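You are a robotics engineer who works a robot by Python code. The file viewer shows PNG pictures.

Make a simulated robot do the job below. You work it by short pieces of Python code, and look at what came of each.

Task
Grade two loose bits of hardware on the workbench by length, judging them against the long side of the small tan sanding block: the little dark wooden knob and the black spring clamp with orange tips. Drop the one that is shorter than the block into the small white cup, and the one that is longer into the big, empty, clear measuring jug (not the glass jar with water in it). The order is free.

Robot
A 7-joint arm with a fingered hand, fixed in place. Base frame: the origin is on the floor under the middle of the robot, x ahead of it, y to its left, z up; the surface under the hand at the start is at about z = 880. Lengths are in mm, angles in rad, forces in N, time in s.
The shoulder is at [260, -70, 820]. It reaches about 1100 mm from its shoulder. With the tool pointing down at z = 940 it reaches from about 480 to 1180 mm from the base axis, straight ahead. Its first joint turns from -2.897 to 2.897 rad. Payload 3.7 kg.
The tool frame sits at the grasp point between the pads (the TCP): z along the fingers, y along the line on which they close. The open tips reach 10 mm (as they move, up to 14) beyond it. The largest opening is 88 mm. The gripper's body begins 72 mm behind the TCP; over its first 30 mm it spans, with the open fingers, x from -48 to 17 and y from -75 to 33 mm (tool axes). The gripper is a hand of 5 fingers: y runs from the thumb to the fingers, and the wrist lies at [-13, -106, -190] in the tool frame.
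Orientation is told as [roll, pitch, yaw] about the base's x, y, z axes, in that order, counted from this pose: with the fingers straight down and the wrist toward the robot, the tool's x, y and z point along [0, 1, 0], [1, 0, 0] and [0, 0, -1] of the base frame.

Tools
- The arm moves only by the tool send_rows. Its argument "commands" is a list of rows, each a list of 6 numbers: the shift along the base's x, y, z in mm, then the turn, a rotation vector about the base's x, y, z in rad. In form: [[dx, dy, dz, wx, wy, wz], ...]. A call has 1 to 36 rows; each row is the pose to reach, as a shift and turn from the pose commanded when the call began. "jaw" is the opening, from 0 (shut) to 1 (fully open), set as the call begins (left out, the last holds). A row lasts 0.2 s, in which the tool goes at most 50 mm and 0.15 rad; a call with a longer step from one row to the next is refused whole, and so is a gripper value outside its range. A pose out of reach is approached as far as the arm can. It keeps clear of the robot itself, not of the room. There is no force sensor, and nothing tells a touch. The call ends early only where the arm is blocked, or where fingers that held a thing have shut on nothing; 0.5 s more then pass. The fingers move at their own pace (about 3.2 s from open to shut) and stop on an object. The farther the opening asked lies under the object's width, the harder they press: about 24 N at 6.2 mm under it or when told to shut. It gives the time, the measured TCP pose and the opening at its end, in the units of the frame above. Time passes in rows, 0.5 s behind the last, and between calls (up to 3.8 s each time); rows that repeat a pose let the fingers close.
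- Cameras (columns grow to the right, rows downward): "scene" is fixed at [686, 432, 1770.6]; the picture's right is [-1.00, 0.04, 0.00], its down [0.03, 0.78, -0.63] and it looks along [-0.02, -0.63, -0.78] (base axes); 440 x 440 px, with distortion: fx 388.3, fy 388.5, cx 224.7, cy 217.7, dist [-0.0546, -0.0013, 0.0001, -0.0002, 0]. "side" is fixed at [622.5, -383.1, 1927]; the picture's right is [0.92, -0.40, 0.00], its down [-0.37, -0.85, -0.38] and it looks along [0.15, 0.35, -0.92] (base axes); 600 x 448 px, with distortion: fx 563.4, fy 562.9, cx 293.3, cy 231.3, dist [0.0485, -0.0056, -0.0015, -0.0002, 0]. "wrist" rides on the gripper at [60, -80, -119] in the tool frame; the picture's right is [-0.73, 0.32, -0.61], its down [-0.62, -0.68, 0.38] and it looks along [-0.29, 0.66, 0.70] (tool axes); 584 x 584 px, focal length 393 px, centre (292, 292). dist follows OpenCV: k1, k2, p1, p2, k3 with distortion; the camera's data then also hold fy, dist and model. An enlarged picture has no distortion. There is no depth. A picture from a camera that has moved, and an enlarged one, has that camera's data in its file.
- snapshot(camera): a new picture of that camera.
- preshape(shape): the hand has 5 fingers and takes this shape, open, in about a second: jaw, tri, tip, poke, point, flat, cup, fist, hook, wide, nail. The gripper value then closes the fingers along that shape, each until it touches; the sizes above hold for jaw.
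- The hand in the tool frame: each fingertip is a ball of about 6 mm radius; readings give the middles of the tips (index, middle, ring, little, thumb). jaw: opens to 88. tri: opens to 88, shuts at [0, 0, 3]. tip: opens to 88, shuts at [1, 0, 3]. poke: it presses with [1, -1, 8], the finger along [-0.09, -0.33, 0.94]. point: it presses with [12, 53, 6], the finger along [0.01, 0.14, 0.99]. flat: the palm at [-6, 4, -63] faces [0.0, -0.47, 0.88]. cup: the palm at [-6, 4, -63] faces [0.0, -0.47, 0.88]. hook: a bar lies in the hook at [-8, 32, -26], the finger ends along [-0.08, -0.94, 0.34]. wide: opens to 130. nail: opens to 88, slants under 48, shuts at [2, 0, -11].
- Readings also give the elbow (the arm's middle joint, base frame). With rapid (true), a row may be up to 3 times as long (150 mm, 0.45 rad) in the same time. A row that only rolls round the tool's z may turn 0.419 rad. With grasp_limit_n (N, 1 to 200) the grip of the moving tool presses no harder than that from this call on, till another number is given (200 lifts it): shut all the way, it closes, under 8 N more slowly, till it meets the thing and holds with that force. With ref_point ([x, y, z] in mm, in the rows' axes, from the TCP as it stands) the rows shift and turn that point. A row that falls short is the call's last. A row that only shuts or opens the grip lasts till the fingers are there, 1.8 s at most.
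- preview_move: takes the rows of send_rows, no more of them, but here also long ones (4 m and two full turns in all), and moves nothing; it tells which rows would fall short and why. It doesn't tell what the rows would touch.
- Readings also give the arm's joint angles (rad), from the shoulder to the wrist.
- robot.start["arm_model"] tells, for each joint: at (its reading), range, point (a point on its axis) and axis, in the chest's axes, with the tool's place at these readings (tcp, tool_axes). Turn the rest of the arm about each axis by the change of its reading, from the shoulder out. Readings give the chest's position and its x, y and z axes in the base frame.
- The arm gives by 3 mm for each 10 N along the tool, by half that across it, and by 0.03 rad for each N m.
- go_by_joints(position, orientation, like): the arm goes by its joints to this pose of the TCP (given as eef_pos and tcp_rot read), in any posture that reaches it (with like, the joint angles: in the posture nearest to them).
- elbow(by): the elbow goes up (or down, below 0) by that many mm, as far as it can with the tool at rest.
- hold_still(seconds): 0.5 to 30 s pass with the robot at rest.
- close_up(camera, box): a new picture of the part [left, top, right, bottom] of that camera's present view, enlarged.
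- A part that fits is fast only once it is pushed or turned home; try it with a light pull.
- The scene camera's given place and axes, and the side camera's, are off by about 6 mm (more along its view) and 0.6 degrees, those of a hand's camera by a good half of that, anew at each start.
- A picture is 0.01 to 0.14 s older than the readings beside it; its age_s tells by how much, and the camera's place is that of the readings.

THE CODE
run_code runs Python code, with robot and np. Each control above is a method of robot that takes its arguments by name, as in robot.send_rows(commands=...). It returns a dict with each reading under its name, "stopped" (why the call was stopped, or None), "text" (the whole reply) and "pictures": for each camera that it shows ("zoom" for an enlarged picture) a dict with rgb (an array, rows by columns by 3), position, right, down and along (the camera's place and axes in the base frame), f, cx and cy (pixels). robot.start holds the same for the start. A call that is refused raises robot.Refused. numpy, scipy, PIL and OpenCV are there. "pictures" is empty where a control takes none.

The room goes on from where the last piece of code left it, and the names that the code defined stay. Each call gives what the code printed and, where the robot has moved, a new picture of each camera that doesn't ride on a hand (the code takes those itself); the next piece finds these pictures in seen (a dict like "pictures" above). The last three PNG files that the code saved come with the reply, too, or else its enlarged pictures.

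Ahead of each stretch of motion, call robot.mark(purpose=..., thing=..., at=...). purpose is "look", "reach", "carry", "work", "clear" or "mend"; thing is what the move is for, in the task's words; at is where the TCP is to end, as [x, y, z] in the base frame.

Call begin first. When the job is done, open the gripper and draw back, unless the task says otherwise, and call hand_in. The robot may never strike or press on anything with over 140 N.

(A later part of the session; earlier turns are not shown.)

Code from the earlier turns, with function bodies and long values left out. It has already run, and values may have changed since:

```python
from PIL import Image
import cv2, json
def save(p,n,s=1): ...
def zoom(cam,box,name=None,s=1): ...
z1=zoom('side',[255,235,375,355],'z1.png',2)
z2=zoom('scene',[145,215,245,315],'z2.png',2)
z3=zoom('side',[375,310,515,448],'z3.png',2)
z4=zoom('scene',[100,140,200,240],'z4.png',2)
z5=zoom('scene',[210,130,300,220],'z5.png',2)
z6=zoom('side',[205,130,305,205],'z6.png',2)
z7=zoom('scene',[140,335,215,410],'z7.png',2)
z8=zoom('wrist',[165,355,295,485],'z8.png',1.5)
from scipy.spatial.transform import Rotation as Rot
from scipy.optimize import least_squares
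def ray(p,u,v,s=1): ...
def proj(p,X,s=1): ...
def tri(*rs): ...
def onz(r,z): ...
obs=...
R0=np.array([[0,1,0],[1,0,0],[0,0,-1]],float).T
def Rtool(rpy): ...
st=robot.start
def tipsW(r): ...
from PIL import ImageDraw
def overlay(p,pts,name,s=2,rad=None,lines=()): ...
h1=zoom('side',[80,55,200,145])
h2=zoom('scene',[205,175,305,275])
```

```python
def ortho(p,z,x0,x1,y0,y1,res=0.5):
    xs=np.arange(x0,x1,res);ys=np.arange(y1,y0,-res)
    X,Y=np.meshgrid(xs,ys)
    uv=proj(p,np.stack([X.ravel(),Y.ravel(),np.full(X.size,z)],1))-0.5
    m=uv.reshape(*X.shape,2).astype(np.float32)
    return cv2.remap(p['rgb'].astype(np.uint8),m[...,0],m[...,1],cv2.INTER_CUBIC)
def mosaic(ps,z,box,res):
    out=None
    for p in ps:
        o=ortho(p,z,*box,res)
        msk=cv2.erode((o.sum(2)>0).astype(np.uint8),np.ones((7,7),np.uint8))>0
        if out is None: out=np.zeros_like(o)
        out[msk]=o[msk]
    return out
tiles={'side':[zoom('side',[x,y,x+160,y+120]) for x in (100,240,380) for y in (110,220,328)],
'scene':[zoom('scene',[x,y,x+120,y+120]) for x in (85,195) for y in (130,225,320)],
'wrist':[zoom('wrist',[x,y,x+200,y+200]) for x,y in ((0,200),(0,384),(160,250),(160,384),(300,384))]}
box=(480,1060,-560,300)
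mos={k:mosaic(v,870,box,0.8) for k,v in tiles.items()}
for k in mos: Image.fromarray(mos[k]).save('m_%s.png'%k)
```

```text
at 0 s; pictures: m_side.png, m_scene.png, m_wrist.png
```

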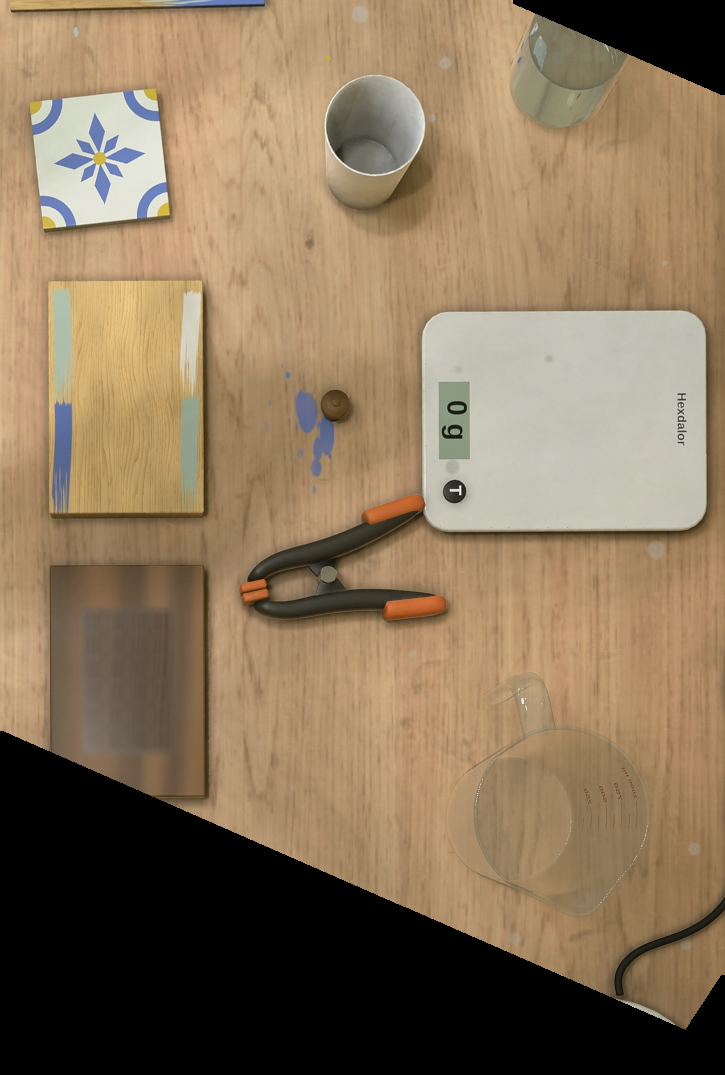

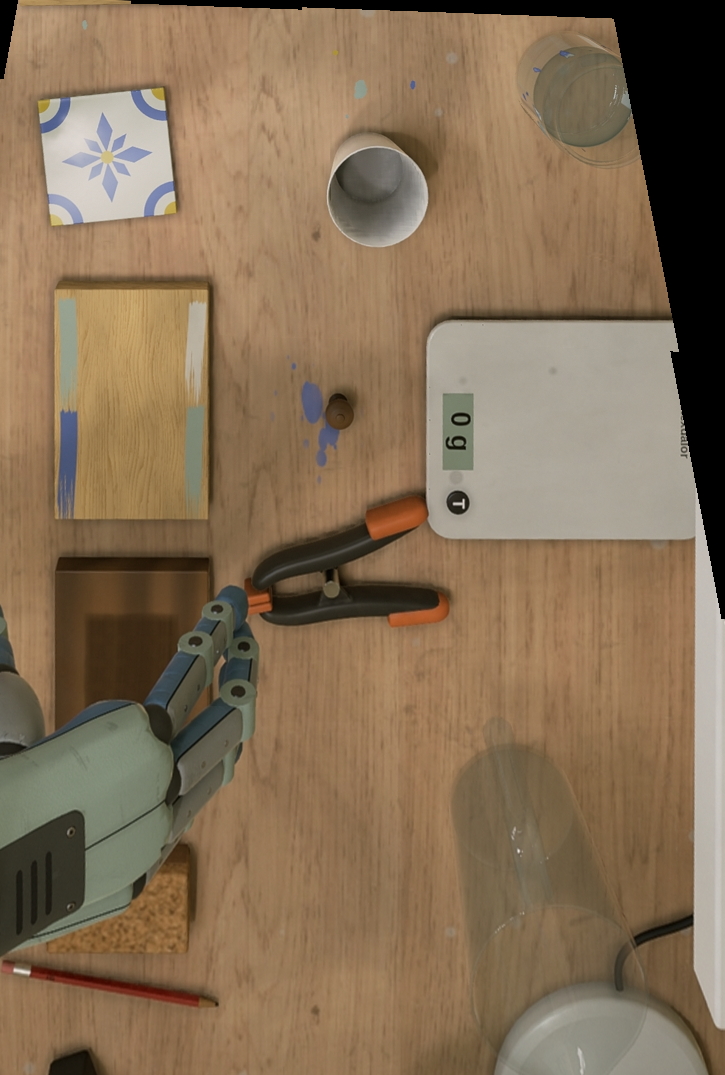

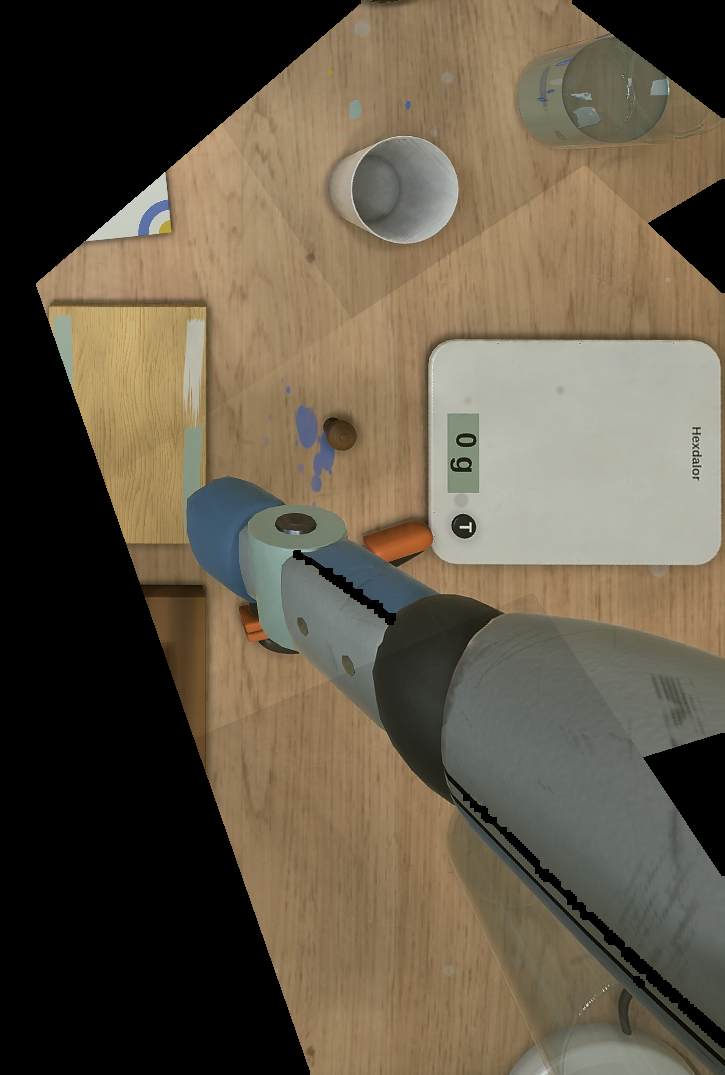

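```python
P0=st['pictures']
def Rc(p): 
    M=np.stack([p['right'],p['down'],p['along']],1); U,_,Vt=np.linalg.svd(M); return U@Vt
def mobs(cam,u,v):
    X=np.array([480+0.8*u,300-0.8*v,870.]);p=P0[cam]
    c=Rc(p).T@(X-p['position']);return (cam,p,c[:2]/c[2])
def pobs(cam,p,u,v,s=1):
    o,d=ray(p,u,v,s);c=Rc(p).T@d;return (cam,p,c[:2]/c[2])
def M(a=None,b=None,c=None):
    return [mobs(k,*x) for k,x in zip(('side','scene','wrist'),(a,b,c)) if x]
def Z(k): return [pobs({id(z1):'side',id(z2):'scene',id(z8):'wrist',id(z3):'side',id(z4):'scene',id(z6):'side',id(z7):'scene'}[id(a[0])],*a) for a in obs[k]]
obs['lcd1'][1]=(z2,146,609,2);obs['lcd2'][1]=(z2,64,611,2);obs['lcd3'][1]=(z2,134,798,2)
tab={'dot':Z('dot'),'blob':Z('blob'),'blob2':Z('blob2'),'spot':Z('spot'),
'yel':M((328,58),(335,52),(329,72)),'s1':M((445,63),(452,58),(447,78)),'s2':M((432,118),(438,112),(434,133)),
'knot':M((309,243),(316,236),(311,257)),'s3':M((76,32),(84,24)),'s4':M((665,263),None,(668,279)),
'bl':M(None,(413,85),(408,105)),'s5':M(None,(451,932),(448,971))}
free={'knobtop':Z('knobtop'),'lcd1':Z('lcd1'),'lcd2':Z('lcd2'),'lcd3':Z('lcd3'),'pin':Z('pin'),'spout':Z('spout'),
'tile':M((99,158),(107,157)),'sc':M((549,358),(553,371),(560,390)),'cuprim':M((375,125),(378,196),(405,189)),
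'b1':M((202,281),(208,290),(206,307)),'b2':M((49,282),(55,290),(50,307)),'b3':M((50,513),(55,519)),'b4':M((203,565),(208,571),(205,597)),
'screw':[pobs('side',h1,470,58,2),pobs('scene',h2,498,88,2)]}
tw=tipsW(st)
known=[(tw[4],pobs('side',h1,236,568,2),1.5),(tw[3],pobs('side',h1,1040,427,2),2.5),
(tw[4],pobs('scene',h2,785,602,2),1.5),(tw[0],pobs('scene',h2,168,647,2),2),
(tw[4],pobs('wrist',P0['wrist'],357,818,1.6),1.5),(tw[0],pobs('wrist',P0['wrist'],491,445,1.6),1.5),(tw[1],pobs('wrist',P0['wrist'],524,476,1.6),1.5),(tw[2],pobs('wrist',P0['wrist'],564,499,1.6),1.5)]
cams=['side','scene','wrist']
def cpose(cam,p,cal):
    c=cal[cam];R=Rc(p);return np.array(p['position'])+R@c[:3],R@Rot.from_rotvec(c[3:]).as_matrix()
def oray(o,cal):
    t,R=cpose(o[0],o[1],cal);d=R@np.array([*o[2],1]);return t,d/np.linalg.norm(d)
def BA(tab,free,known,zprior=(880,8),verbose=True):
    z={k:np.zeros(6) for k in cams}
    x0=[0]*18+[875]
    for o in tab.values(): x0+=list(onz(oray(o[0],z),870)[:2])
    for o in free.values(): x0+=list(tri(*[oray(a,z) for a in o])[0])
    def unpack(x):
        cal={k:x[6*i:6*i+6]*np.array([1,1,1,.001,.001,.001]) for i,k in enumerate(cams)};i=19;pts={}
        for k in tab: pts[k]=np.array([x[i],x[i+1],x[18]]);i+=2
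        for k in free: pts[k]=x[i:i+3];i+=3
        return cal,pts
    def err(X,o,cal):
        t,R=cpose(o[0],o[1],cal);c=R.T@(X-t);return c[:2]-o[2]*c[2]
    def f(x):
        cal,pts=unpack(x);r=[]
        for k,os_ in {**tab,**free}.items():
            for o in os_: r+=list(err(pts[k],o,cal)/0.5)
        for X,o,s in known: r+=list(err(X,o,cal)/s)
        r+=list(x[:12]/np.array([4,4,8,7,7,7]*2))+list(x[12:18]/np.array([2.5,2.5,4,4,4,4]))+[(x[18]-zprior[0])/zprior[1]]
        return np.array(r)
    s=least_squares(f,np.array(x0,float),loss='soft_l1',f_scale=2)
    cal,pts=unpack(s.x)
    sd=np.sqrt(np.diag(np.linalg.inv(s.jac.T@s.jac)))
    if verbose:
        print(s.x[:18].reshape(3,6),'zt',s.x[18],'sd',sd[18:21],'cost',s.cost)
        for k,os_ in {**tab,**free}.items(): print(k,pts[k],np.array([np.linalg.norm(err(pts[k],o,cal)) for o in os_]))
        for X,o,_ in known: print(o[0],err(X,o,cal))
    return cal,pts,s.x[18]
cal,pts,zt=BA(tab,free,known)
def C(cam,p):
    t,R=cpose(cam,p,cal);q=dict(p);q.update(position=t,right=R[:,0],down=R[:,1],along=R[:,2]);return q
```

```text
[[-1.3  3.6  6.  -0.6  1.2  5.5]
 [ 2.8 -7.7  9.7  9.9  3.  -1.4]
 [ 2.8  1.1  2.   1.8 -3.8  2.3]] zt 882.8170363834915 sd [3.8 1.5 1.5] cost 18.81114186734082
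dot [707.7  -7.9 882.8] [0.1 0.4 0.2]
blob [729.3 -81.1 882.8] [0.3 0.3 0. ]
blob2 [717.5 -69.4 882.8] [0.2 0.4 0.2]
spot [ 804.6 -227.4  882.8] [0.4 0.4]
yel [740.4 240.3 882.8] [0.4 0.2 0.5]
s1 [832.5 235.6 882.8] [0.2 0.1 0.3]
s2 [821.9 192.7 882.8] [0.2 0.5 0.4]
knot [725.4  95.2 882.8] [0.4 0.2 0.4]
s3 [542.9 262.4 882.8] [0.4 0.3]
s4 [1004.4   78.2  882.8] [0.3 0.3]
bl [801.8 214.3 882.8] [0.1 0.1]
s5 [ 832.1 -459.3  882.8] [0.3 0.3]
knobtop [742.6 -36.9 906. ] [0.1 0.1 0.2]
lcd1 [822.6 -80.  900.8] [0.1 0.2 0.3]
lcd2 [846.  -80.  900.8] [0.1 0.  0.1]
lcd3 [822.3 -20.4 900.6] [0.2 0.5 0.3]
pin [ 735.7 -169.3  907.4] [0.2 0.2]
spout [ 892.6 -427.9 1026.4] [0.5 0.6]
tile [561.3 159.4 889.5] [0.3 0.3]
sc [907.8  -2.9 900.9] [0.1 0.1 0.1]
cuprim [767.1 149.5 951.8] [0.1 0.1 0.1]
b1 [640.8  59.  898.9] [0.2 0.3 0.2]
b2 [522.4  58.9 899. ] [0.1 0.1 0.2]
b3 [ 522.  -119.7  899.2] [0.1 0.1]
b4 [ 640.3 -160.5  898.5] [0.1 0.4 0.2]
screw [ 621.3   73.3 1410.6] [0. 0.]
side [-0.2 -1. ]
side [-1.4  1.9]
scene [-0.7 -1.3]
scene [ 1.4 -1.1]
wrist [ 0.5 -2.1]
wrist [0.4 1. ]
wrist [-0.3  0.4]
wrist [-0.6  1.3]
at 0 s; pictures: none, as the robot has not moved
```

```python
S=lambda p:C('side',p);Sc=lambda p:C('scene',p);W=lambda p:C('wrist',p)
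def gridimg(img,box,res,name,step=20):
    im=Image.fromarray(img);d=ImageDraw.Draw(im,'RGBA')
    for x in range(int(np.ceil(box[0]/step)*step),box[1],step):
        d.line([((x-box[0])/res,0),((x-box[0])/res,im.height)],fill=(0,255,255,90));d.text(((x-box[0])/res+2,2),str(x),fill=(0,0,255))
    for y in range(int(np.ceil(box[2]/step)*step),box[3],step):
        d.line([(0,(box[3]-y)/res),(im.width,(box[3]-y)/res)],fill=(0,255,255,90));d.text((2,(box[3]-y)/res+2),str(y),fill=(0,0,255))
    im.save(name)
b=(630,860,-240,-10)
gridimg(ortho(S(z1),894,*b,0.25),b,0.25,'o1.png');gridimg(ortho(Sc(z2),894,*b,0.25),b,0.25,'o2.png')
def circ(sets,z0):
    def f(x):
        return np.concatenate([[np.linalg.norm(onz(ray(p,u,v,s),x[2])[:2]-x[:2])-x[3] for u,v in uv] for p,s,uv in sets])
    p,s,uv=sets[0];c=np.mean([onz(ray(p,u,v,s),z0) for u,v in uv],0)
    r=least_squares(f,[c[0],c[1],z0,40]);return r.x,np.abs(r.fun).max()
print('jug rim',circ([(S(z3),2,[(319,420),(345,310),(440,217),(545,184),(680,217),(785,330),(345,530),(420,630)]),(Sc(z4),2,[(181,315),(230,403),(340,430),(470,397),(557,280),(525,210)])],1026))
print('jug bottom',circ([(S(z3),2,[(430,327),(540,365),(610,455),(622,530),(580,635),(345,355)]),(Sc(z4),2,[(355,510),(450,483),(530,505),(298,590),(570,575)])],886))
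print('cup',circ([(S(z6),2,[(329,410),(555,207),(778,400),(550,602),(390,272),(715,265)]),(Sc(z7),2,[(249,405),(465,181),(656,375),(430,596)])],950))
print('knob',circ([(S(z1),2,[(284,184),(327,140),(370,184),(327,227)]),(Sc(z2),2,[(381,736),(460,734),(420,697)]),(W(z8),1.5,[(252,470),(303,414),(354,468),(303,524)])],900))
print('knob foot',onz(ray(Sc(z2),424,787,2),zt),onz(ray(W(z8),233,482,1.5),zt))
print('block',[onz(ray(Sc(z5),*a,2),zt+25) for a in ((216,465),(551,457))])
print('shelf corner top',tri(ray(S(P0['side']),664,127,2),ray(Sc(P0['scene']),252,403,2.4),ray(W(P0['wrist']),867,270,1.6)))
print('lamp base',onz(ray(Sc(P0['scene']),320,368,2.4),zt+20))
for zz in (1150,1200,1250,1300,1350): print('lamp shade',onz(ray(Sc(P0['scene']),468,175,2.4),zz))
```

```text
jug rim (array([ 880. , -358. , 1024.7,   59.4]), np.float64(1.3630122835870608))
jug bottom (array([ 879.8, -356.7,  887.5,   47.2]), np.float64(0.7629786486932062))
cup (array([766.6, 149.4, 952.1,  36.9]), np.float64(0.15069929386322656))
knob (array([742.5, -37.3, 900.2,  11.4]), np.float64(0.61012580496803))
knob foot [742.4 -29.7 882.8] [738.5 -30.4 882.8]
block [array([ 624.4, -450.6,  907.8]), array([ 516. , -450.7,  907.8])]
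shelf corner top (array([ 841. ,    0.7, 1379.8]), array([1. , 0.5, 1.2]))
lamp base [ 949.9 -581.7  902.8]
lamp shade [ 730.5 -655.  1150. ]
lamp shade [ 726.7 -568.  1200. ]
lamp shade [ 722.8 -481.  1250. ]
lamp shade [ 718.9 -394.  1300. ]
lamp shade [ 715.1 -307.  1350. ]
at 0 s; pictures: o1.png, o2.png
```

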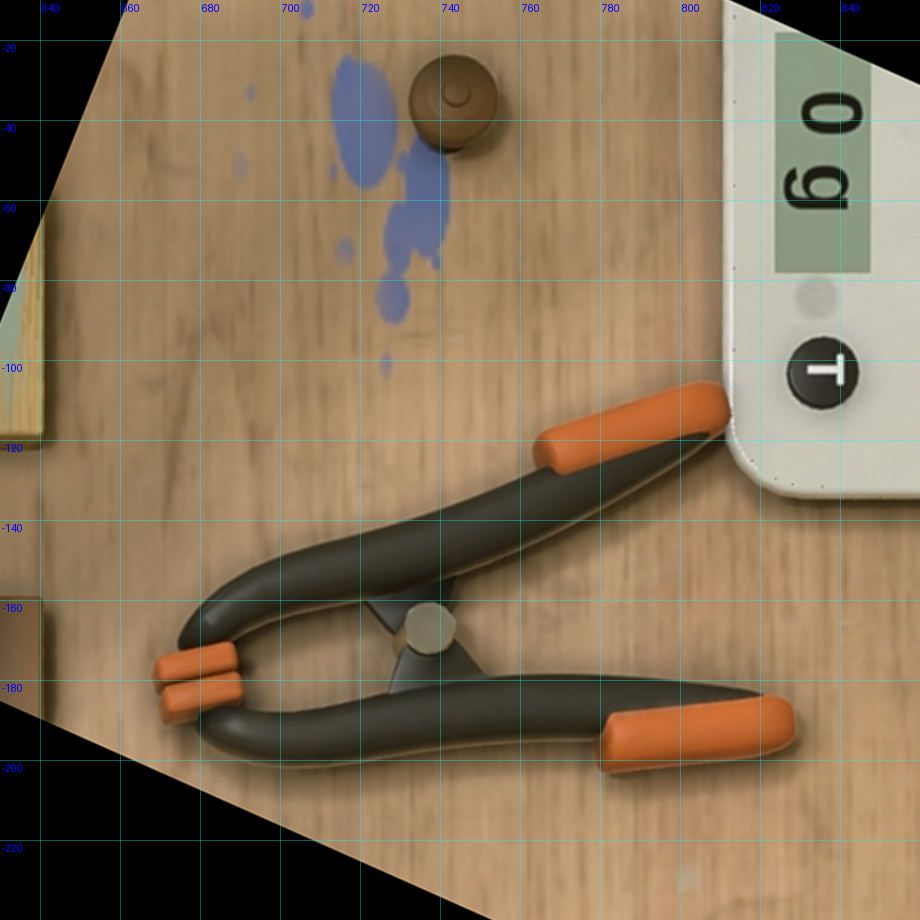

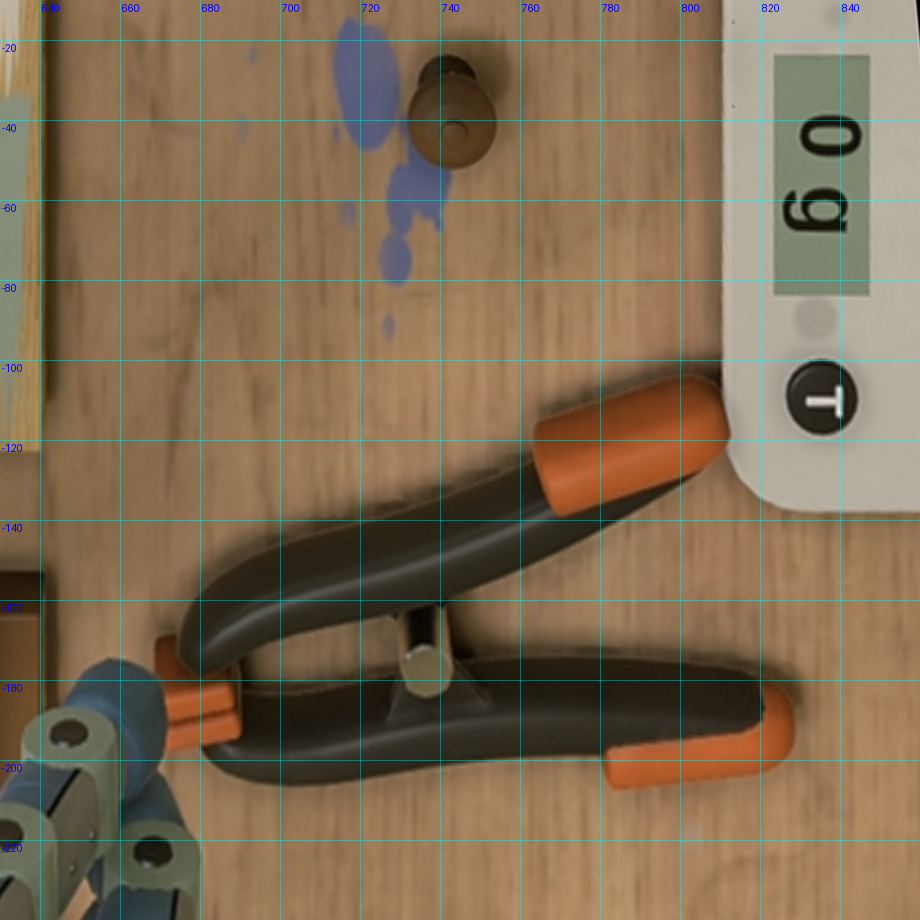

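```python
from scipy.interpolate import PchipInterpolator
from scipy.spatial.transform import RotationSpline
cmd={'p':np.array(st['eef_pos'],float),'R':Rtool(st['tcp_rot'])}
def Rz(a): return Rot.from_euler('z',a,degrees=True).as_matrix()
def plan(wps,vmax=42,wmax=0.125,acc=14,blend=30,vend=None,start=None):
    """waypoints (pos,R); corners rounded; speed eased at both ends"""
    s0=start or (cmd['p'],cmd['R'])
    Ps=[np.array(s0[0],float)]+[np.array(w[0],float) for w in wps]
    Vs=[np.zeros(3)]+[Rot.from_matrix(w[1]@s0[1].T).as_rotvec() for w in wps]
    k=vmax/wmax
    Q=[np.r_[p,v*k] for p,v in zip(Ps,Vs)]
    nrm=lambda d:np.maximum(np.linalg.norm(d[...,:3],axis=-1),np.linalg.norm(d[...,3:],axis=-1))
    pts=[Q[0]]
    for i in range(1,len(Q)-1):
        a,b=Q[i-1]-Q[i],Q[i+1]-Q[i];bl=blend[i-1] if np.ndim(blend) else blend
        A=Q[i]+a*min(.5,bl/nrm(a));B=Q[i]+b*min(.5,bl/nrm(b))
        pts+=[(1-t)**2*A+2*t*(1-t)*Q[i]+t*t*B for t in np.linspace(0,1,15)]
    pts=np.array(pts+[Q[-1]]);s=np.r_[0,np.cumsum(nrm(np.diff(pts,axis=0))+1e-9)];L=s[-1]
    ss=np.linspace(0,L,2001);m=(ss[1:]+ss[:-1])/2
    v=np.minimum(vmax,np.minimum(np.sqrt(2*acc*m),np.sqrt(2*(vend or acc)*(L-m))))
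    T=np.r_[0,np.cumsum(np.diff(ss)/v)];n=int(np.ceil(T[-1]))
    si=np.interp(np.arange(1,n+1)*T[-1]/n,T,ss)
    q=np.stack([np.interp(si,s,pts[:,j]) for j in range(6)],1)
    q[:,:3]-=Ps[0];q[:,3:]/=k
    return q
def send(rows,**kw):
    global last
    rows=np.array(rows,float)
    last=robot.send_rows(commands=rows.tolist(),**kw)
    cmd['p']=cmd['p']+rows[-1,:3];cmd['R']=Rot.from_rotvec(rows[-1,3:]).as_matrix()@cmd['R']
    print(len(rows),'rows; stopped:',last['stopped'],'cmd',cmd['p']);print(last['text'])
    return last
def rel(p,R): return list(np.r_[np.array(p)-cmd['p'],Rot.from_matrix(R@cmd['R'].T).as_rotvec()])
Rg=Rz(-84.5)@R0
Rj=Rot.from_rotvec(np.radians(-75)*np.array([-0.19,0.982,0])).as_matrix()@Rg
print(Rj*10)
print(robot.preview_move(commands=[rel([742,-35,960],R0),rel([742,-35,900],R0),rel([767,155,990],R0),rel([807,-191,970],Rg),rel([807,-191,897],Rg),rel([790,-191,1050],Rg),rel([890,-395,1190],Rj),rel([895,-395,1075],Rj)])['text'])
```

```text
[[ 2.7  1.6  9.5]
 [-0.4 -9.8  1.8]
 [ 9.6 -0.9 -2.6]]
every row is in reach
fingertips at the last pose, as now bent (base frame): [[905.0, -442.0, 1076.0], [903.0, -442.0, 1062.0], [896.0, -442.0, 1050.0], [877.0, -442.0, 1041.0], [887.0, -344.0, 1081.0]]
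at 0 s; pictures: scene, side
```

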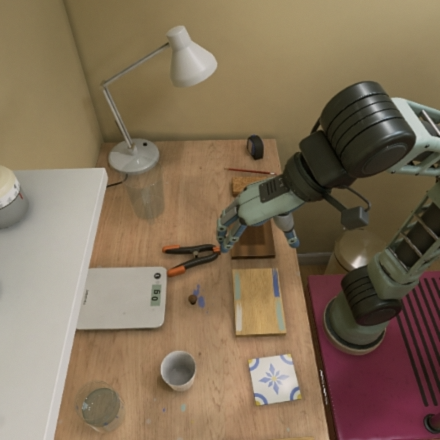

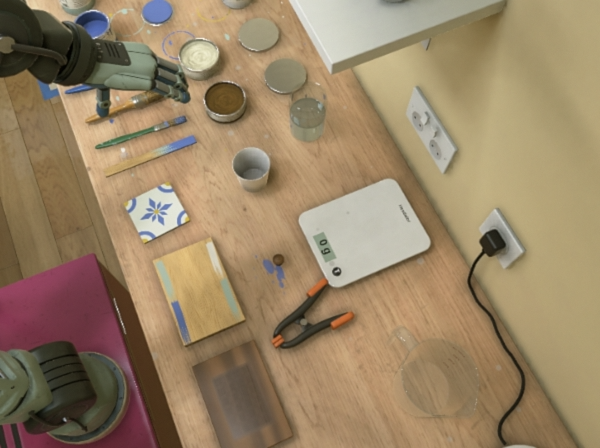

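```python
robot.mark(purpose='reach',thing='little dark wooden knob',at=[742.5,-35,900])
rows=plan([([742.5,-35,1000],R0),([742.5,-35,940],R0)],blend=60)
send(rows,jaw=0.52)
r1=last
w1=robot.snapshot(camera='wrist')['pictures']['wrist']
def zoomat(cam,X,half,p=None):
    p=p or P0[cam]
    u,v=proj(C(cam,p),np.array(X,float))[0];H,Wd=p['rgb'].shape[:2]
    hx=half*Wd/H
    return zoom(cam,[int(max(0,u-hx)),int(max(0,v-half)),int(min(Wd,u+hx)),int(min(H,v+half))])
a1=zoomat('side',[742,-37,925],38);a2=zoomat('scene',[742,-37,925],37)
overlay(W(w1),tipsW(r1),'a0.png',1.6,6);overlay(S(a1),tipsW(r1),'a1.png',2,6);overlay(Sc(a2),tipsW(r1),'a2.png',2,6)
```

```text
13 rows; stopped: None cmd [742.5 -35.  940. ]
t: 3.6
eef_pos: [741.7, -33.7, 940.6]
tcp_rot: [-0.001, 0.001, -0.001]
grip_width: 45.1
shape: jaw
fingertips: [[5.1, 28.6, 3.2], [-8.9, 29.0, 2.7], [-23.6, 28.4, -0.1], [-35.9, 30.1, -10.2], [-0.3, -28.7, 2.5]]
joint angles: [-0.07, -0.112, -0.003, 2.169, -0.094, 0.442, 0.138]
elbow: [246.0, -72.8, 1286.8]
joints allow a turn about the tool's z of: [2.793, 0.0]
chest position: [261.5, 1.0, 818.2]
chest axes: [[1.0, 0.0, -0.0009], [0.0, 1.0, 0.0003], [0.0009, -0.0003, 1.0]]
at 4 s; pictures: scene, side, a0.png, a1.png, a2.png
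```

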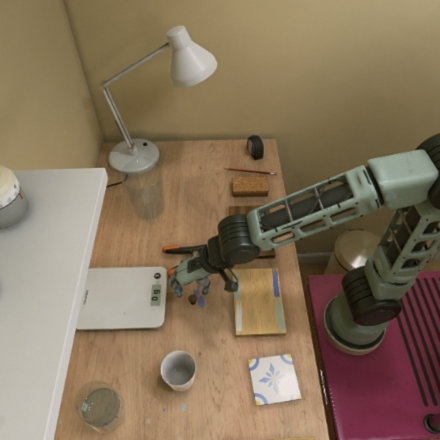

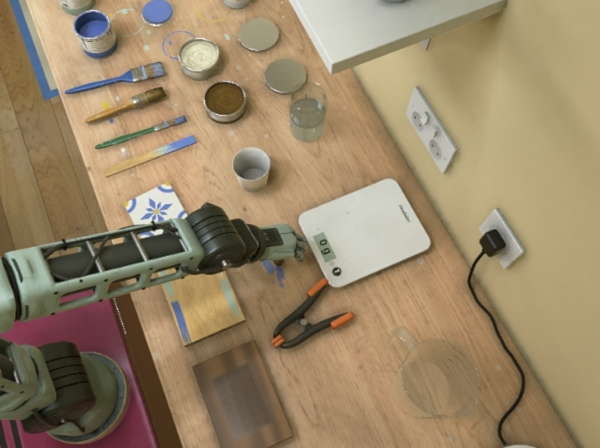

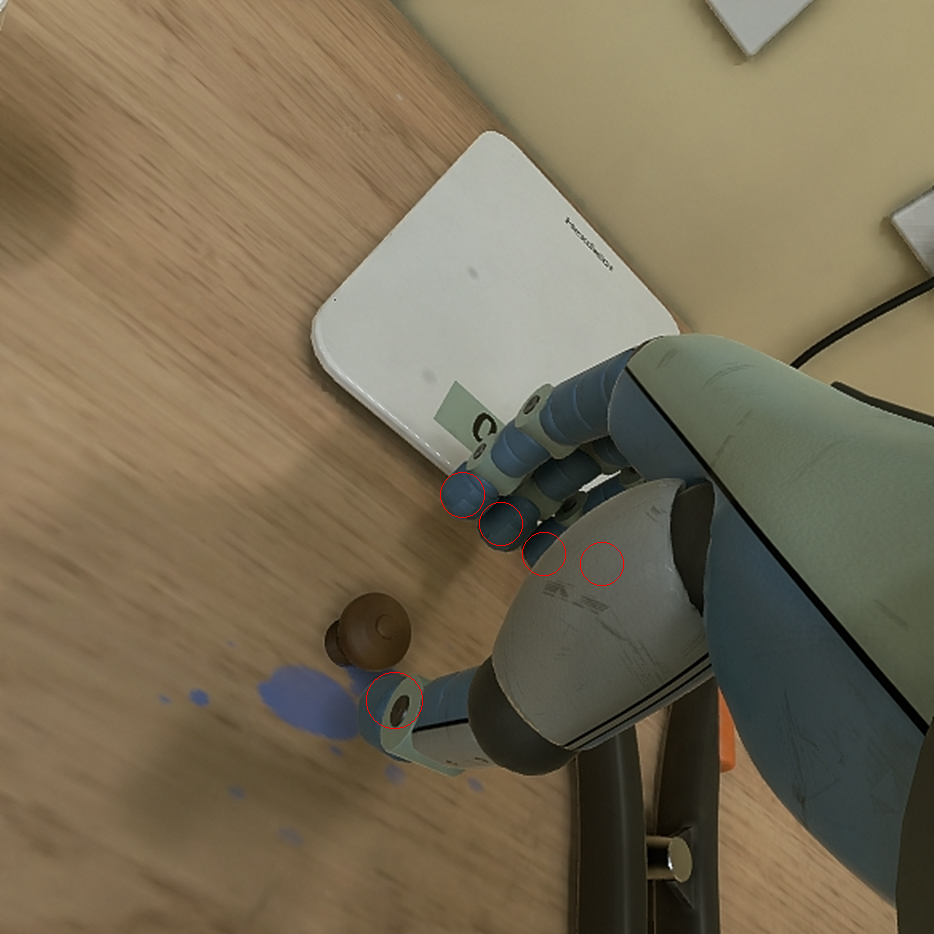

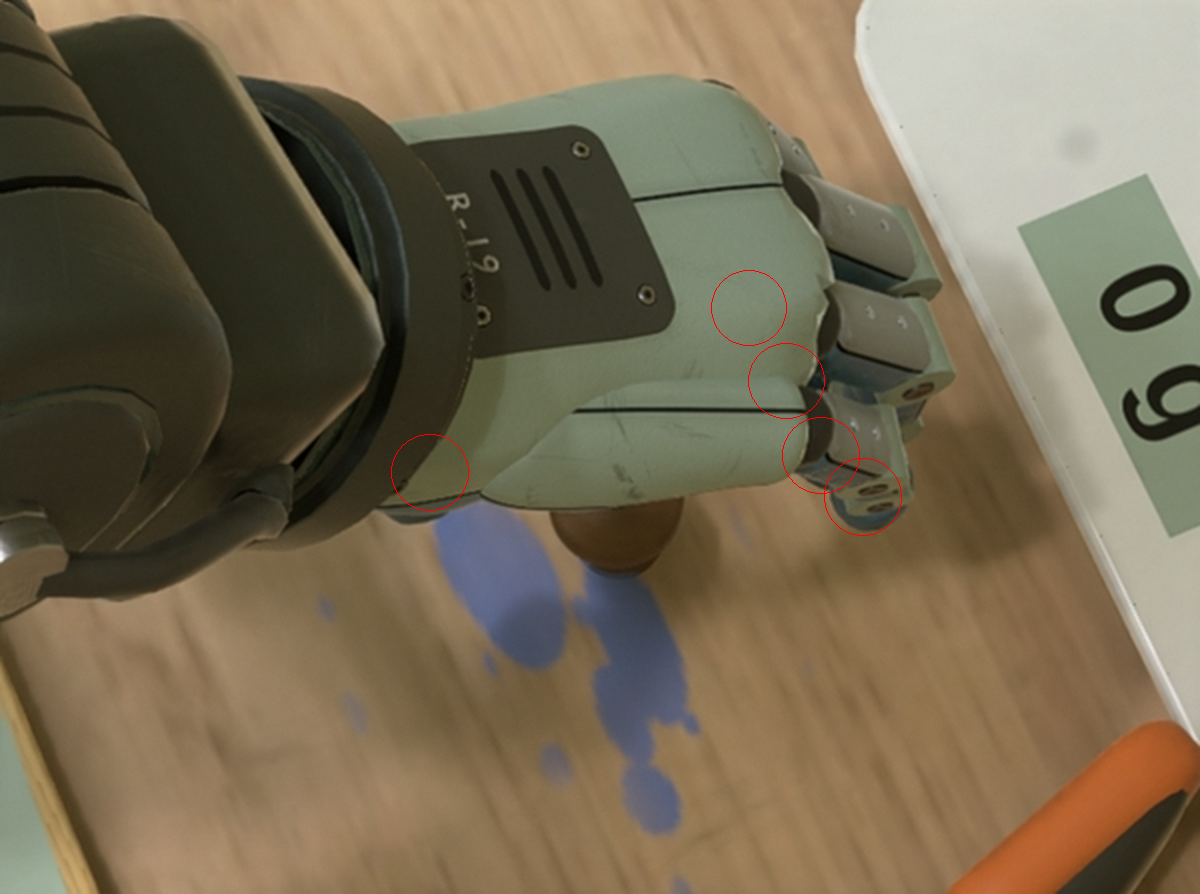

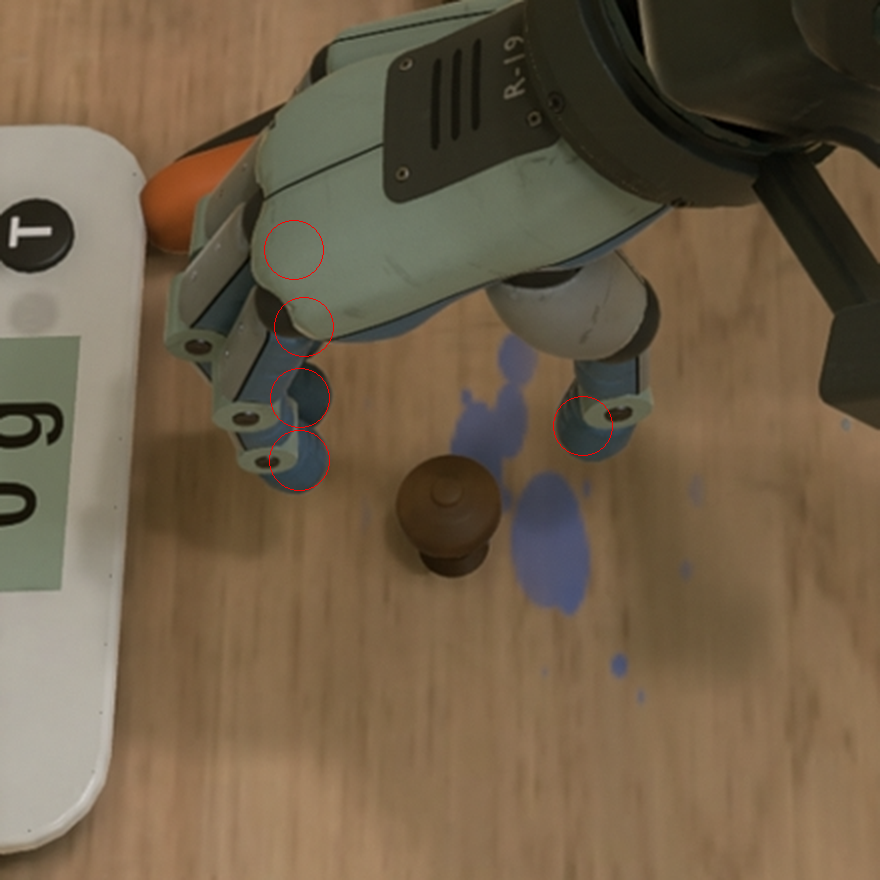

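```python
ow=lambda u,v:pobs('wrist',w1,u,v,1.6)
tab['dot'].append(ow(199,697));tab['blob2'].append(ow(395,773))
free['knobtop'].append(ow(389,626));free['lcd3'].append(ow(433,417));free['sc'].append(ow(474,273));free['pin'].append(ow(680,860))
t1=tipsW(r1)
known2=known[:4]+[(t1[0],ow(464,494),1),(t1[1],ow(503,526),1),(t1[0],pobs('scene',a2,298,462,2),1),(t1[1],pobs('scene',a2,300,396,2),1),(t1[4],pobs('scene',a2,586,427,2),1.5),(t1[3],pobs('side',a1,868,493,2),1)]
cal,pts,zt=BA(tab,free,known2)
bz=zoom('scene',[215,150,289,224],'blk.png',2)
print('knob',circ([(S(z1),2,[(284,184),(327,140),(370,184),(327,227)]),(Sc(z2),2,[(381,736),(460,734),(420,697)]),(W(z8),1.5,[(252,470),(303,414),(354,468),(303,524)])],900))
print(tri(ray(W(w1),375,631,1.6),ray(S(z1),327,184,2),ray(Sc(a2),449,506,2)))
```

```text
[[-0.8  4.3  2.7 -0.5  0.8  6.3]
 [ 2.4 -7.1  6.8 11.   4.  -1.2]
 [ 2.1  0.3  0.3  0.7 -2.4  1.7]] zt 881.9047844489219 sd [1.1 0.6 0.6] cost 20.947485251334516
dot [707.3  -8.1 881.9] [0.1 0.4 0.2 0.1]
blob [729.  -81.7 881.9] [0.3 0.3 0. ]
blob2 [717.1 -69.8 881.9] [0.2 0.4 0.1 0.2]
spot [ 804.5 -228.6  881.9] [0.4 0.4]
yel [740.3 241.  881.9] [0.4 0.2 0.6]
s1 [832.7 236.2 881.9] [0.2 0.1 0.4]
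s2 [822.1 193.1 881.9] [0.2 0.5 0.4]
knot [725.2  95.4 881.9] [0.4 0.2 0.4]
s3 [542.1 263.3 881.9] [0.3 0.2]
s4 [1005.2   78.1  881.9] [0.4 0.3]
bl [801.9 214.9 881.9] [0.2 0.2]
s5 [ 832.1 -461.9  881.9] [0.4 0.3]
knobtop [742.3 -37.4 905.5] [0.2 0.4 0.1 0.5]
lcd1 [822.6 -80.6 900. ] [0.2 0.3 0.3]
lcd2 [846.1 -80.6 900. ] [0.2 0.1 0.2]
lcd3 [822.3 -20.6 900. ] [0.3 0.6 0.2 0.4]
pin [ 735.2 -170.2  905.8] [0.4 0.4 0.4]
spout [ 892.7 -429.8 1026.2] [0.5 0.5]
tile [560.5 159.9 888.6] [0.3 0.3]
sc [908.1  -3.5 899.9] [0.2 0.1 0.3 0.5]
cuprim [767.1 149.9 950.9] [0.1 0.2 0.1]
b1 [640.2  59.1 898. ] [0.2 0.3 0.2]
b2 [521.4  59.1 898.1] [0.1 0.1 0.2]
b3 [ 520.9 -120.3  898.5] [0.1 0.2]
b4 [ 639.6 -161.3  897.7] [0.1 0.4 0.2]
screw [ 621.    73.6 1411.3] [0. 0.]
side [ 0.6 -0.7]
side [-1.1  2.2]
scene [-1.4 -1.4]
scene [ 1.2 -1.2]
wrist [0.1 0.8]
wrist [-0.2 -0.1]
scene [ 0.1 -0.3]
scene [-0.2  0.3]
scene [-0.9 -0.2]
side [-0.8 -0.1]
knob (array([742.3, -37.7, 899.4,  11.5]), np.float64(0.6229198259350248))
(array([742.2, -37.6, 898.6]), array([0.2, 0.1, 0.2]))
at 4 s; pictures: blk.png
```

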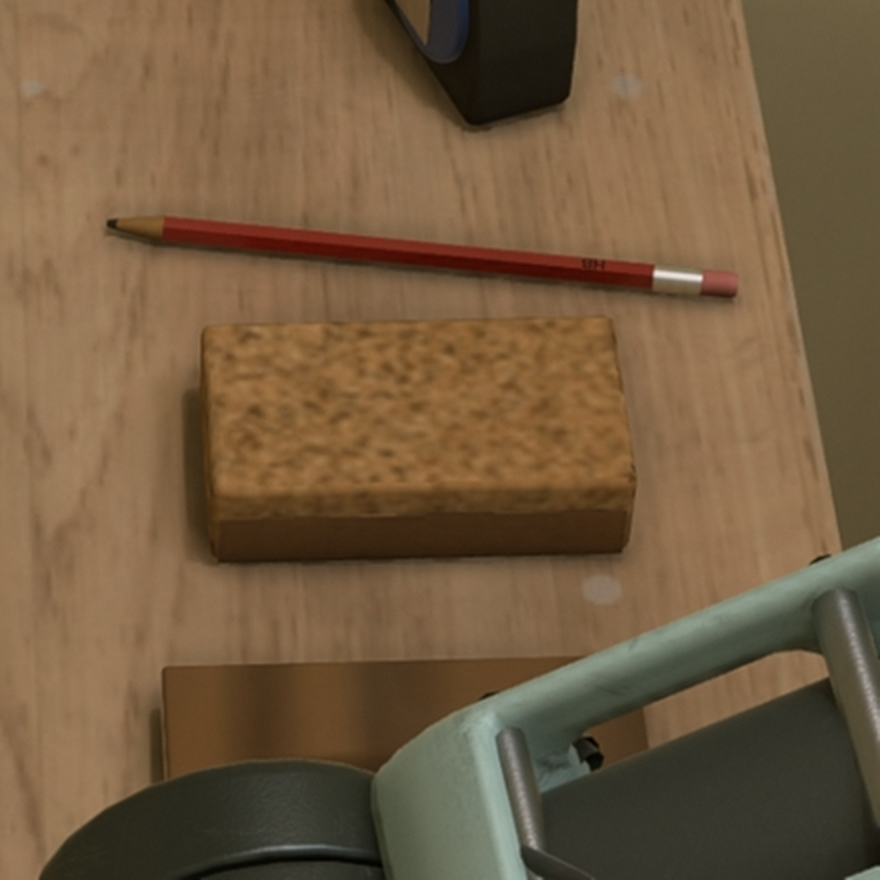

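```python
print('block length',np.linalg.norm(onz(ray(Sc(bz),213,561,2),zt)-onz(ray(Sc(bz),627,551,2),zt)))
send(plan([([743,-37.2,899.5],R0)]))
send([[0]*6],jaw=0,grasp_limit_n=10)
w2=robot.snapshot(camera='wrist')['pictures']['wrist'];save(w2,'a0.png',1.6)
a2=zoomat('scene',[742,-37,915],37);save(a2,'a2.png',2)
```

```text
block length 108.67073174543079
4 rows; stopped: None cmd [743.  -37.2 899.5]
t: 4.8
eef_pos: [741.9, -34.4, 899.5]
tcp_rot: [-0.001, 0.001, -0.001]
grip_width: 45.1
shape: jaw
fingertips: [[5.1, 28.6, 3.2], [-8.9, 29.0, 2.7], [-23.6, 28.4, -0.1], [-35.9, 30.1, -10.2], [-0.3, -28.7, 2.5]]
joint angles: [-0.063, -0.066, -0.003, 2.232, -0.11, 0.333, 0.15]
elbow: [271.9, -67.2, 1287.9]
joints allow a turn about the tool's z of: [0.0, 0.0]
chest position: [261.6, 1.0, 818.2]
chest axes: [[1.0, 0.0, -0.0009], [0.0, 1.0, 0.0003], [0.0009, -0.0003, 1.0]]
1 rows; stopped: None cmd [743.  -37.2 899.5]
t: 6.7
eef_pos: [741.8, -34.3, 899.8]
tcp_rot: [-0.001, 0.001, -0.001]
grip_width: 13.4
shape: jaw
fingertips: [[4.9, 10.7, 3.9], [-10.5, 12.2, 3.1], [-23.1, 5.5, 0.8], [-36.8, 7.5, -9.5], [-0.4, -16.6, 2.0]]
joint angles: [-0.063, -0.066, -0.003, 2.232, -0.11, 0.333, 0.152]
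elbow: [274.6, -68.5, 1287.9]
joints allow a turn about the tool's z of: [0.0, 0.0]
chest position: [261.6, 1.0, 818.2]
chest axes: [[1.0, 0.0, -0.0009], [0.0, 1.0, 0.0003], [0.0009, -0.0003, 1.0]]
at 7 s; pictures: scene, side, a0.png, a2.png
```

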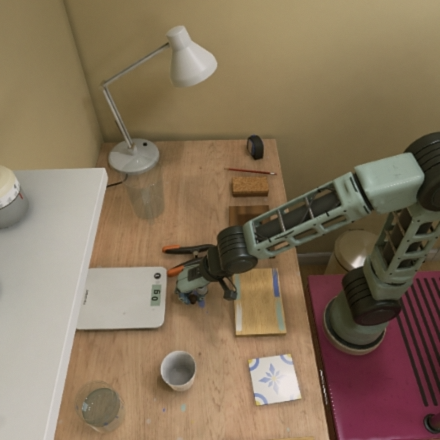

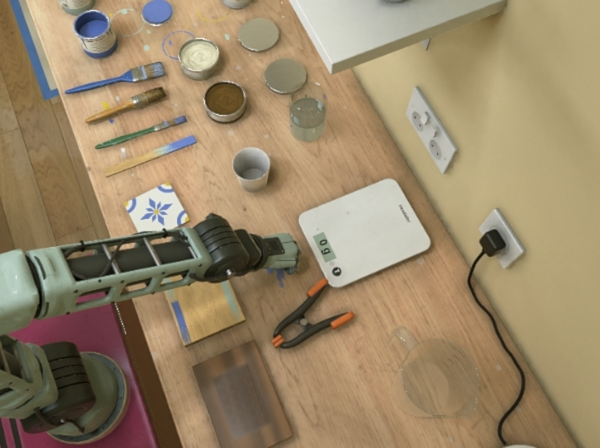

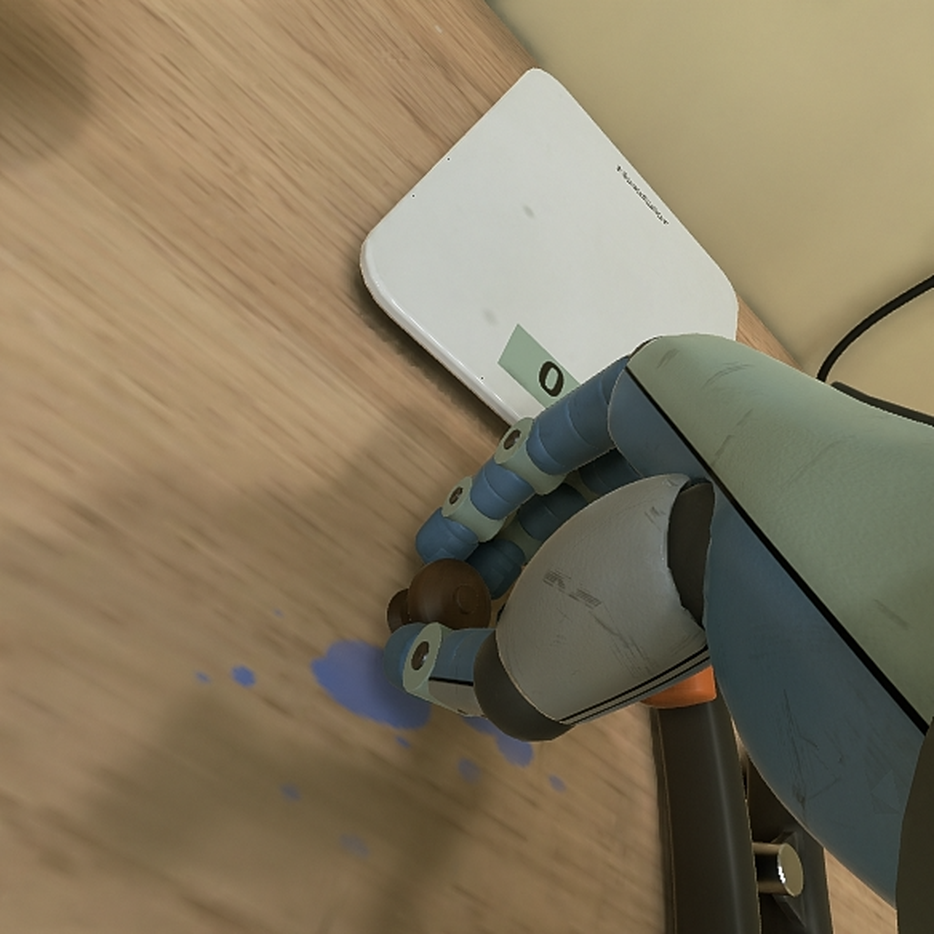

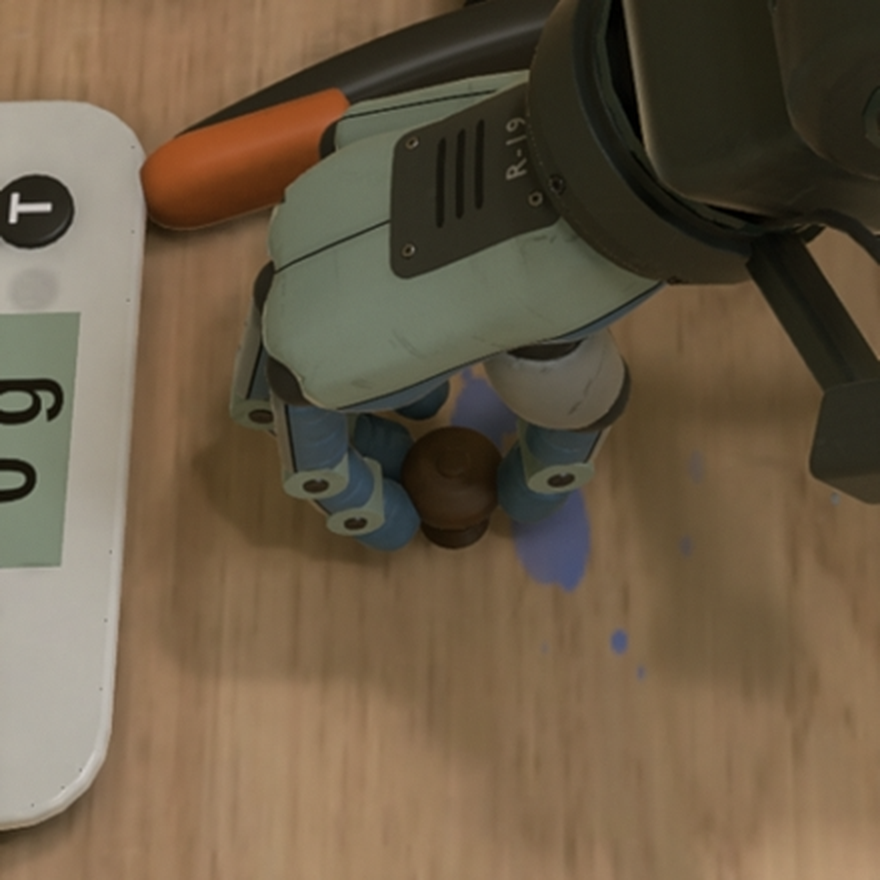

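```python
robot.mark(purpose='carry',thing='little dark wooden knob to the small white cup',at=[767,156,958])
rows=plan([([743,-37.2,1000],R0),([768,155,1005],R0),([768,155,958],R0)],blend=[55,35],vmax=38,acc=11)
print(rows[:,:3]+cmd['p'])
send(rows)
w3=robot.snapshot(camera='wrist')['pictures']['wrist'];save(w3,'a0.png',1.6)
a1=zoomat('side',[767,150,955],38);save(a1,'a1.png',1.5)
a2=zoomat('scene',[767,150,955],37);save(a2,'a2.png',2)
```

```text
[[ 743.   -37.2  905.1]
 [ 743.   -37.2  920.9]
 [ 743.   -37.2  946.9]
 [ 744.   -29.5  980.6]
 [ 747.9    0.4  999.5]
 [ 752.6   36.5 1001.9]
 [ 757.3   72.7 1002.9]
 [ 762.   108.9 1003.8]
 [ 766.5  143.2 1000.6]
 [ 768.   155.   979.4]
 [ 768.   155.   963.6]
 [ 768.   155.   958. ]]
12 rows; stopped: None cmd [768. 155. 958.]
t: 9.4
eef_pos: [767.4, 156.2, 961.4]
tcp_rot: [-0.001, 0.001, -0.001]
grip_width: 12.0
shape: jaw
fingertips: [[4.8, 9.4, 3.7], [-8.8, 11.7, 3.2], [-23.7, 3.9, 1.9], [-35.7, 6.2, -10.6], [0.6, -14.8, 1.8]]
joint angles: [-0.185, 0.042, 0.314, 1.957, -0.532, 0.627, 0.848]
elbow: [314.4, -45.2, 1285.4]
joints allow a turn about the tool's z of: [2.618, -0.349]
chest position: [261.6, 1.2, 818.2]
chest axes: [[1.0, 0.0001, -0.001], [-0.0001, 1.0, 0.0], [0.001, 0.0, 1.0]]
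at 9 s; pictures: scene, side, a0.png, a1.png, a2.png
```

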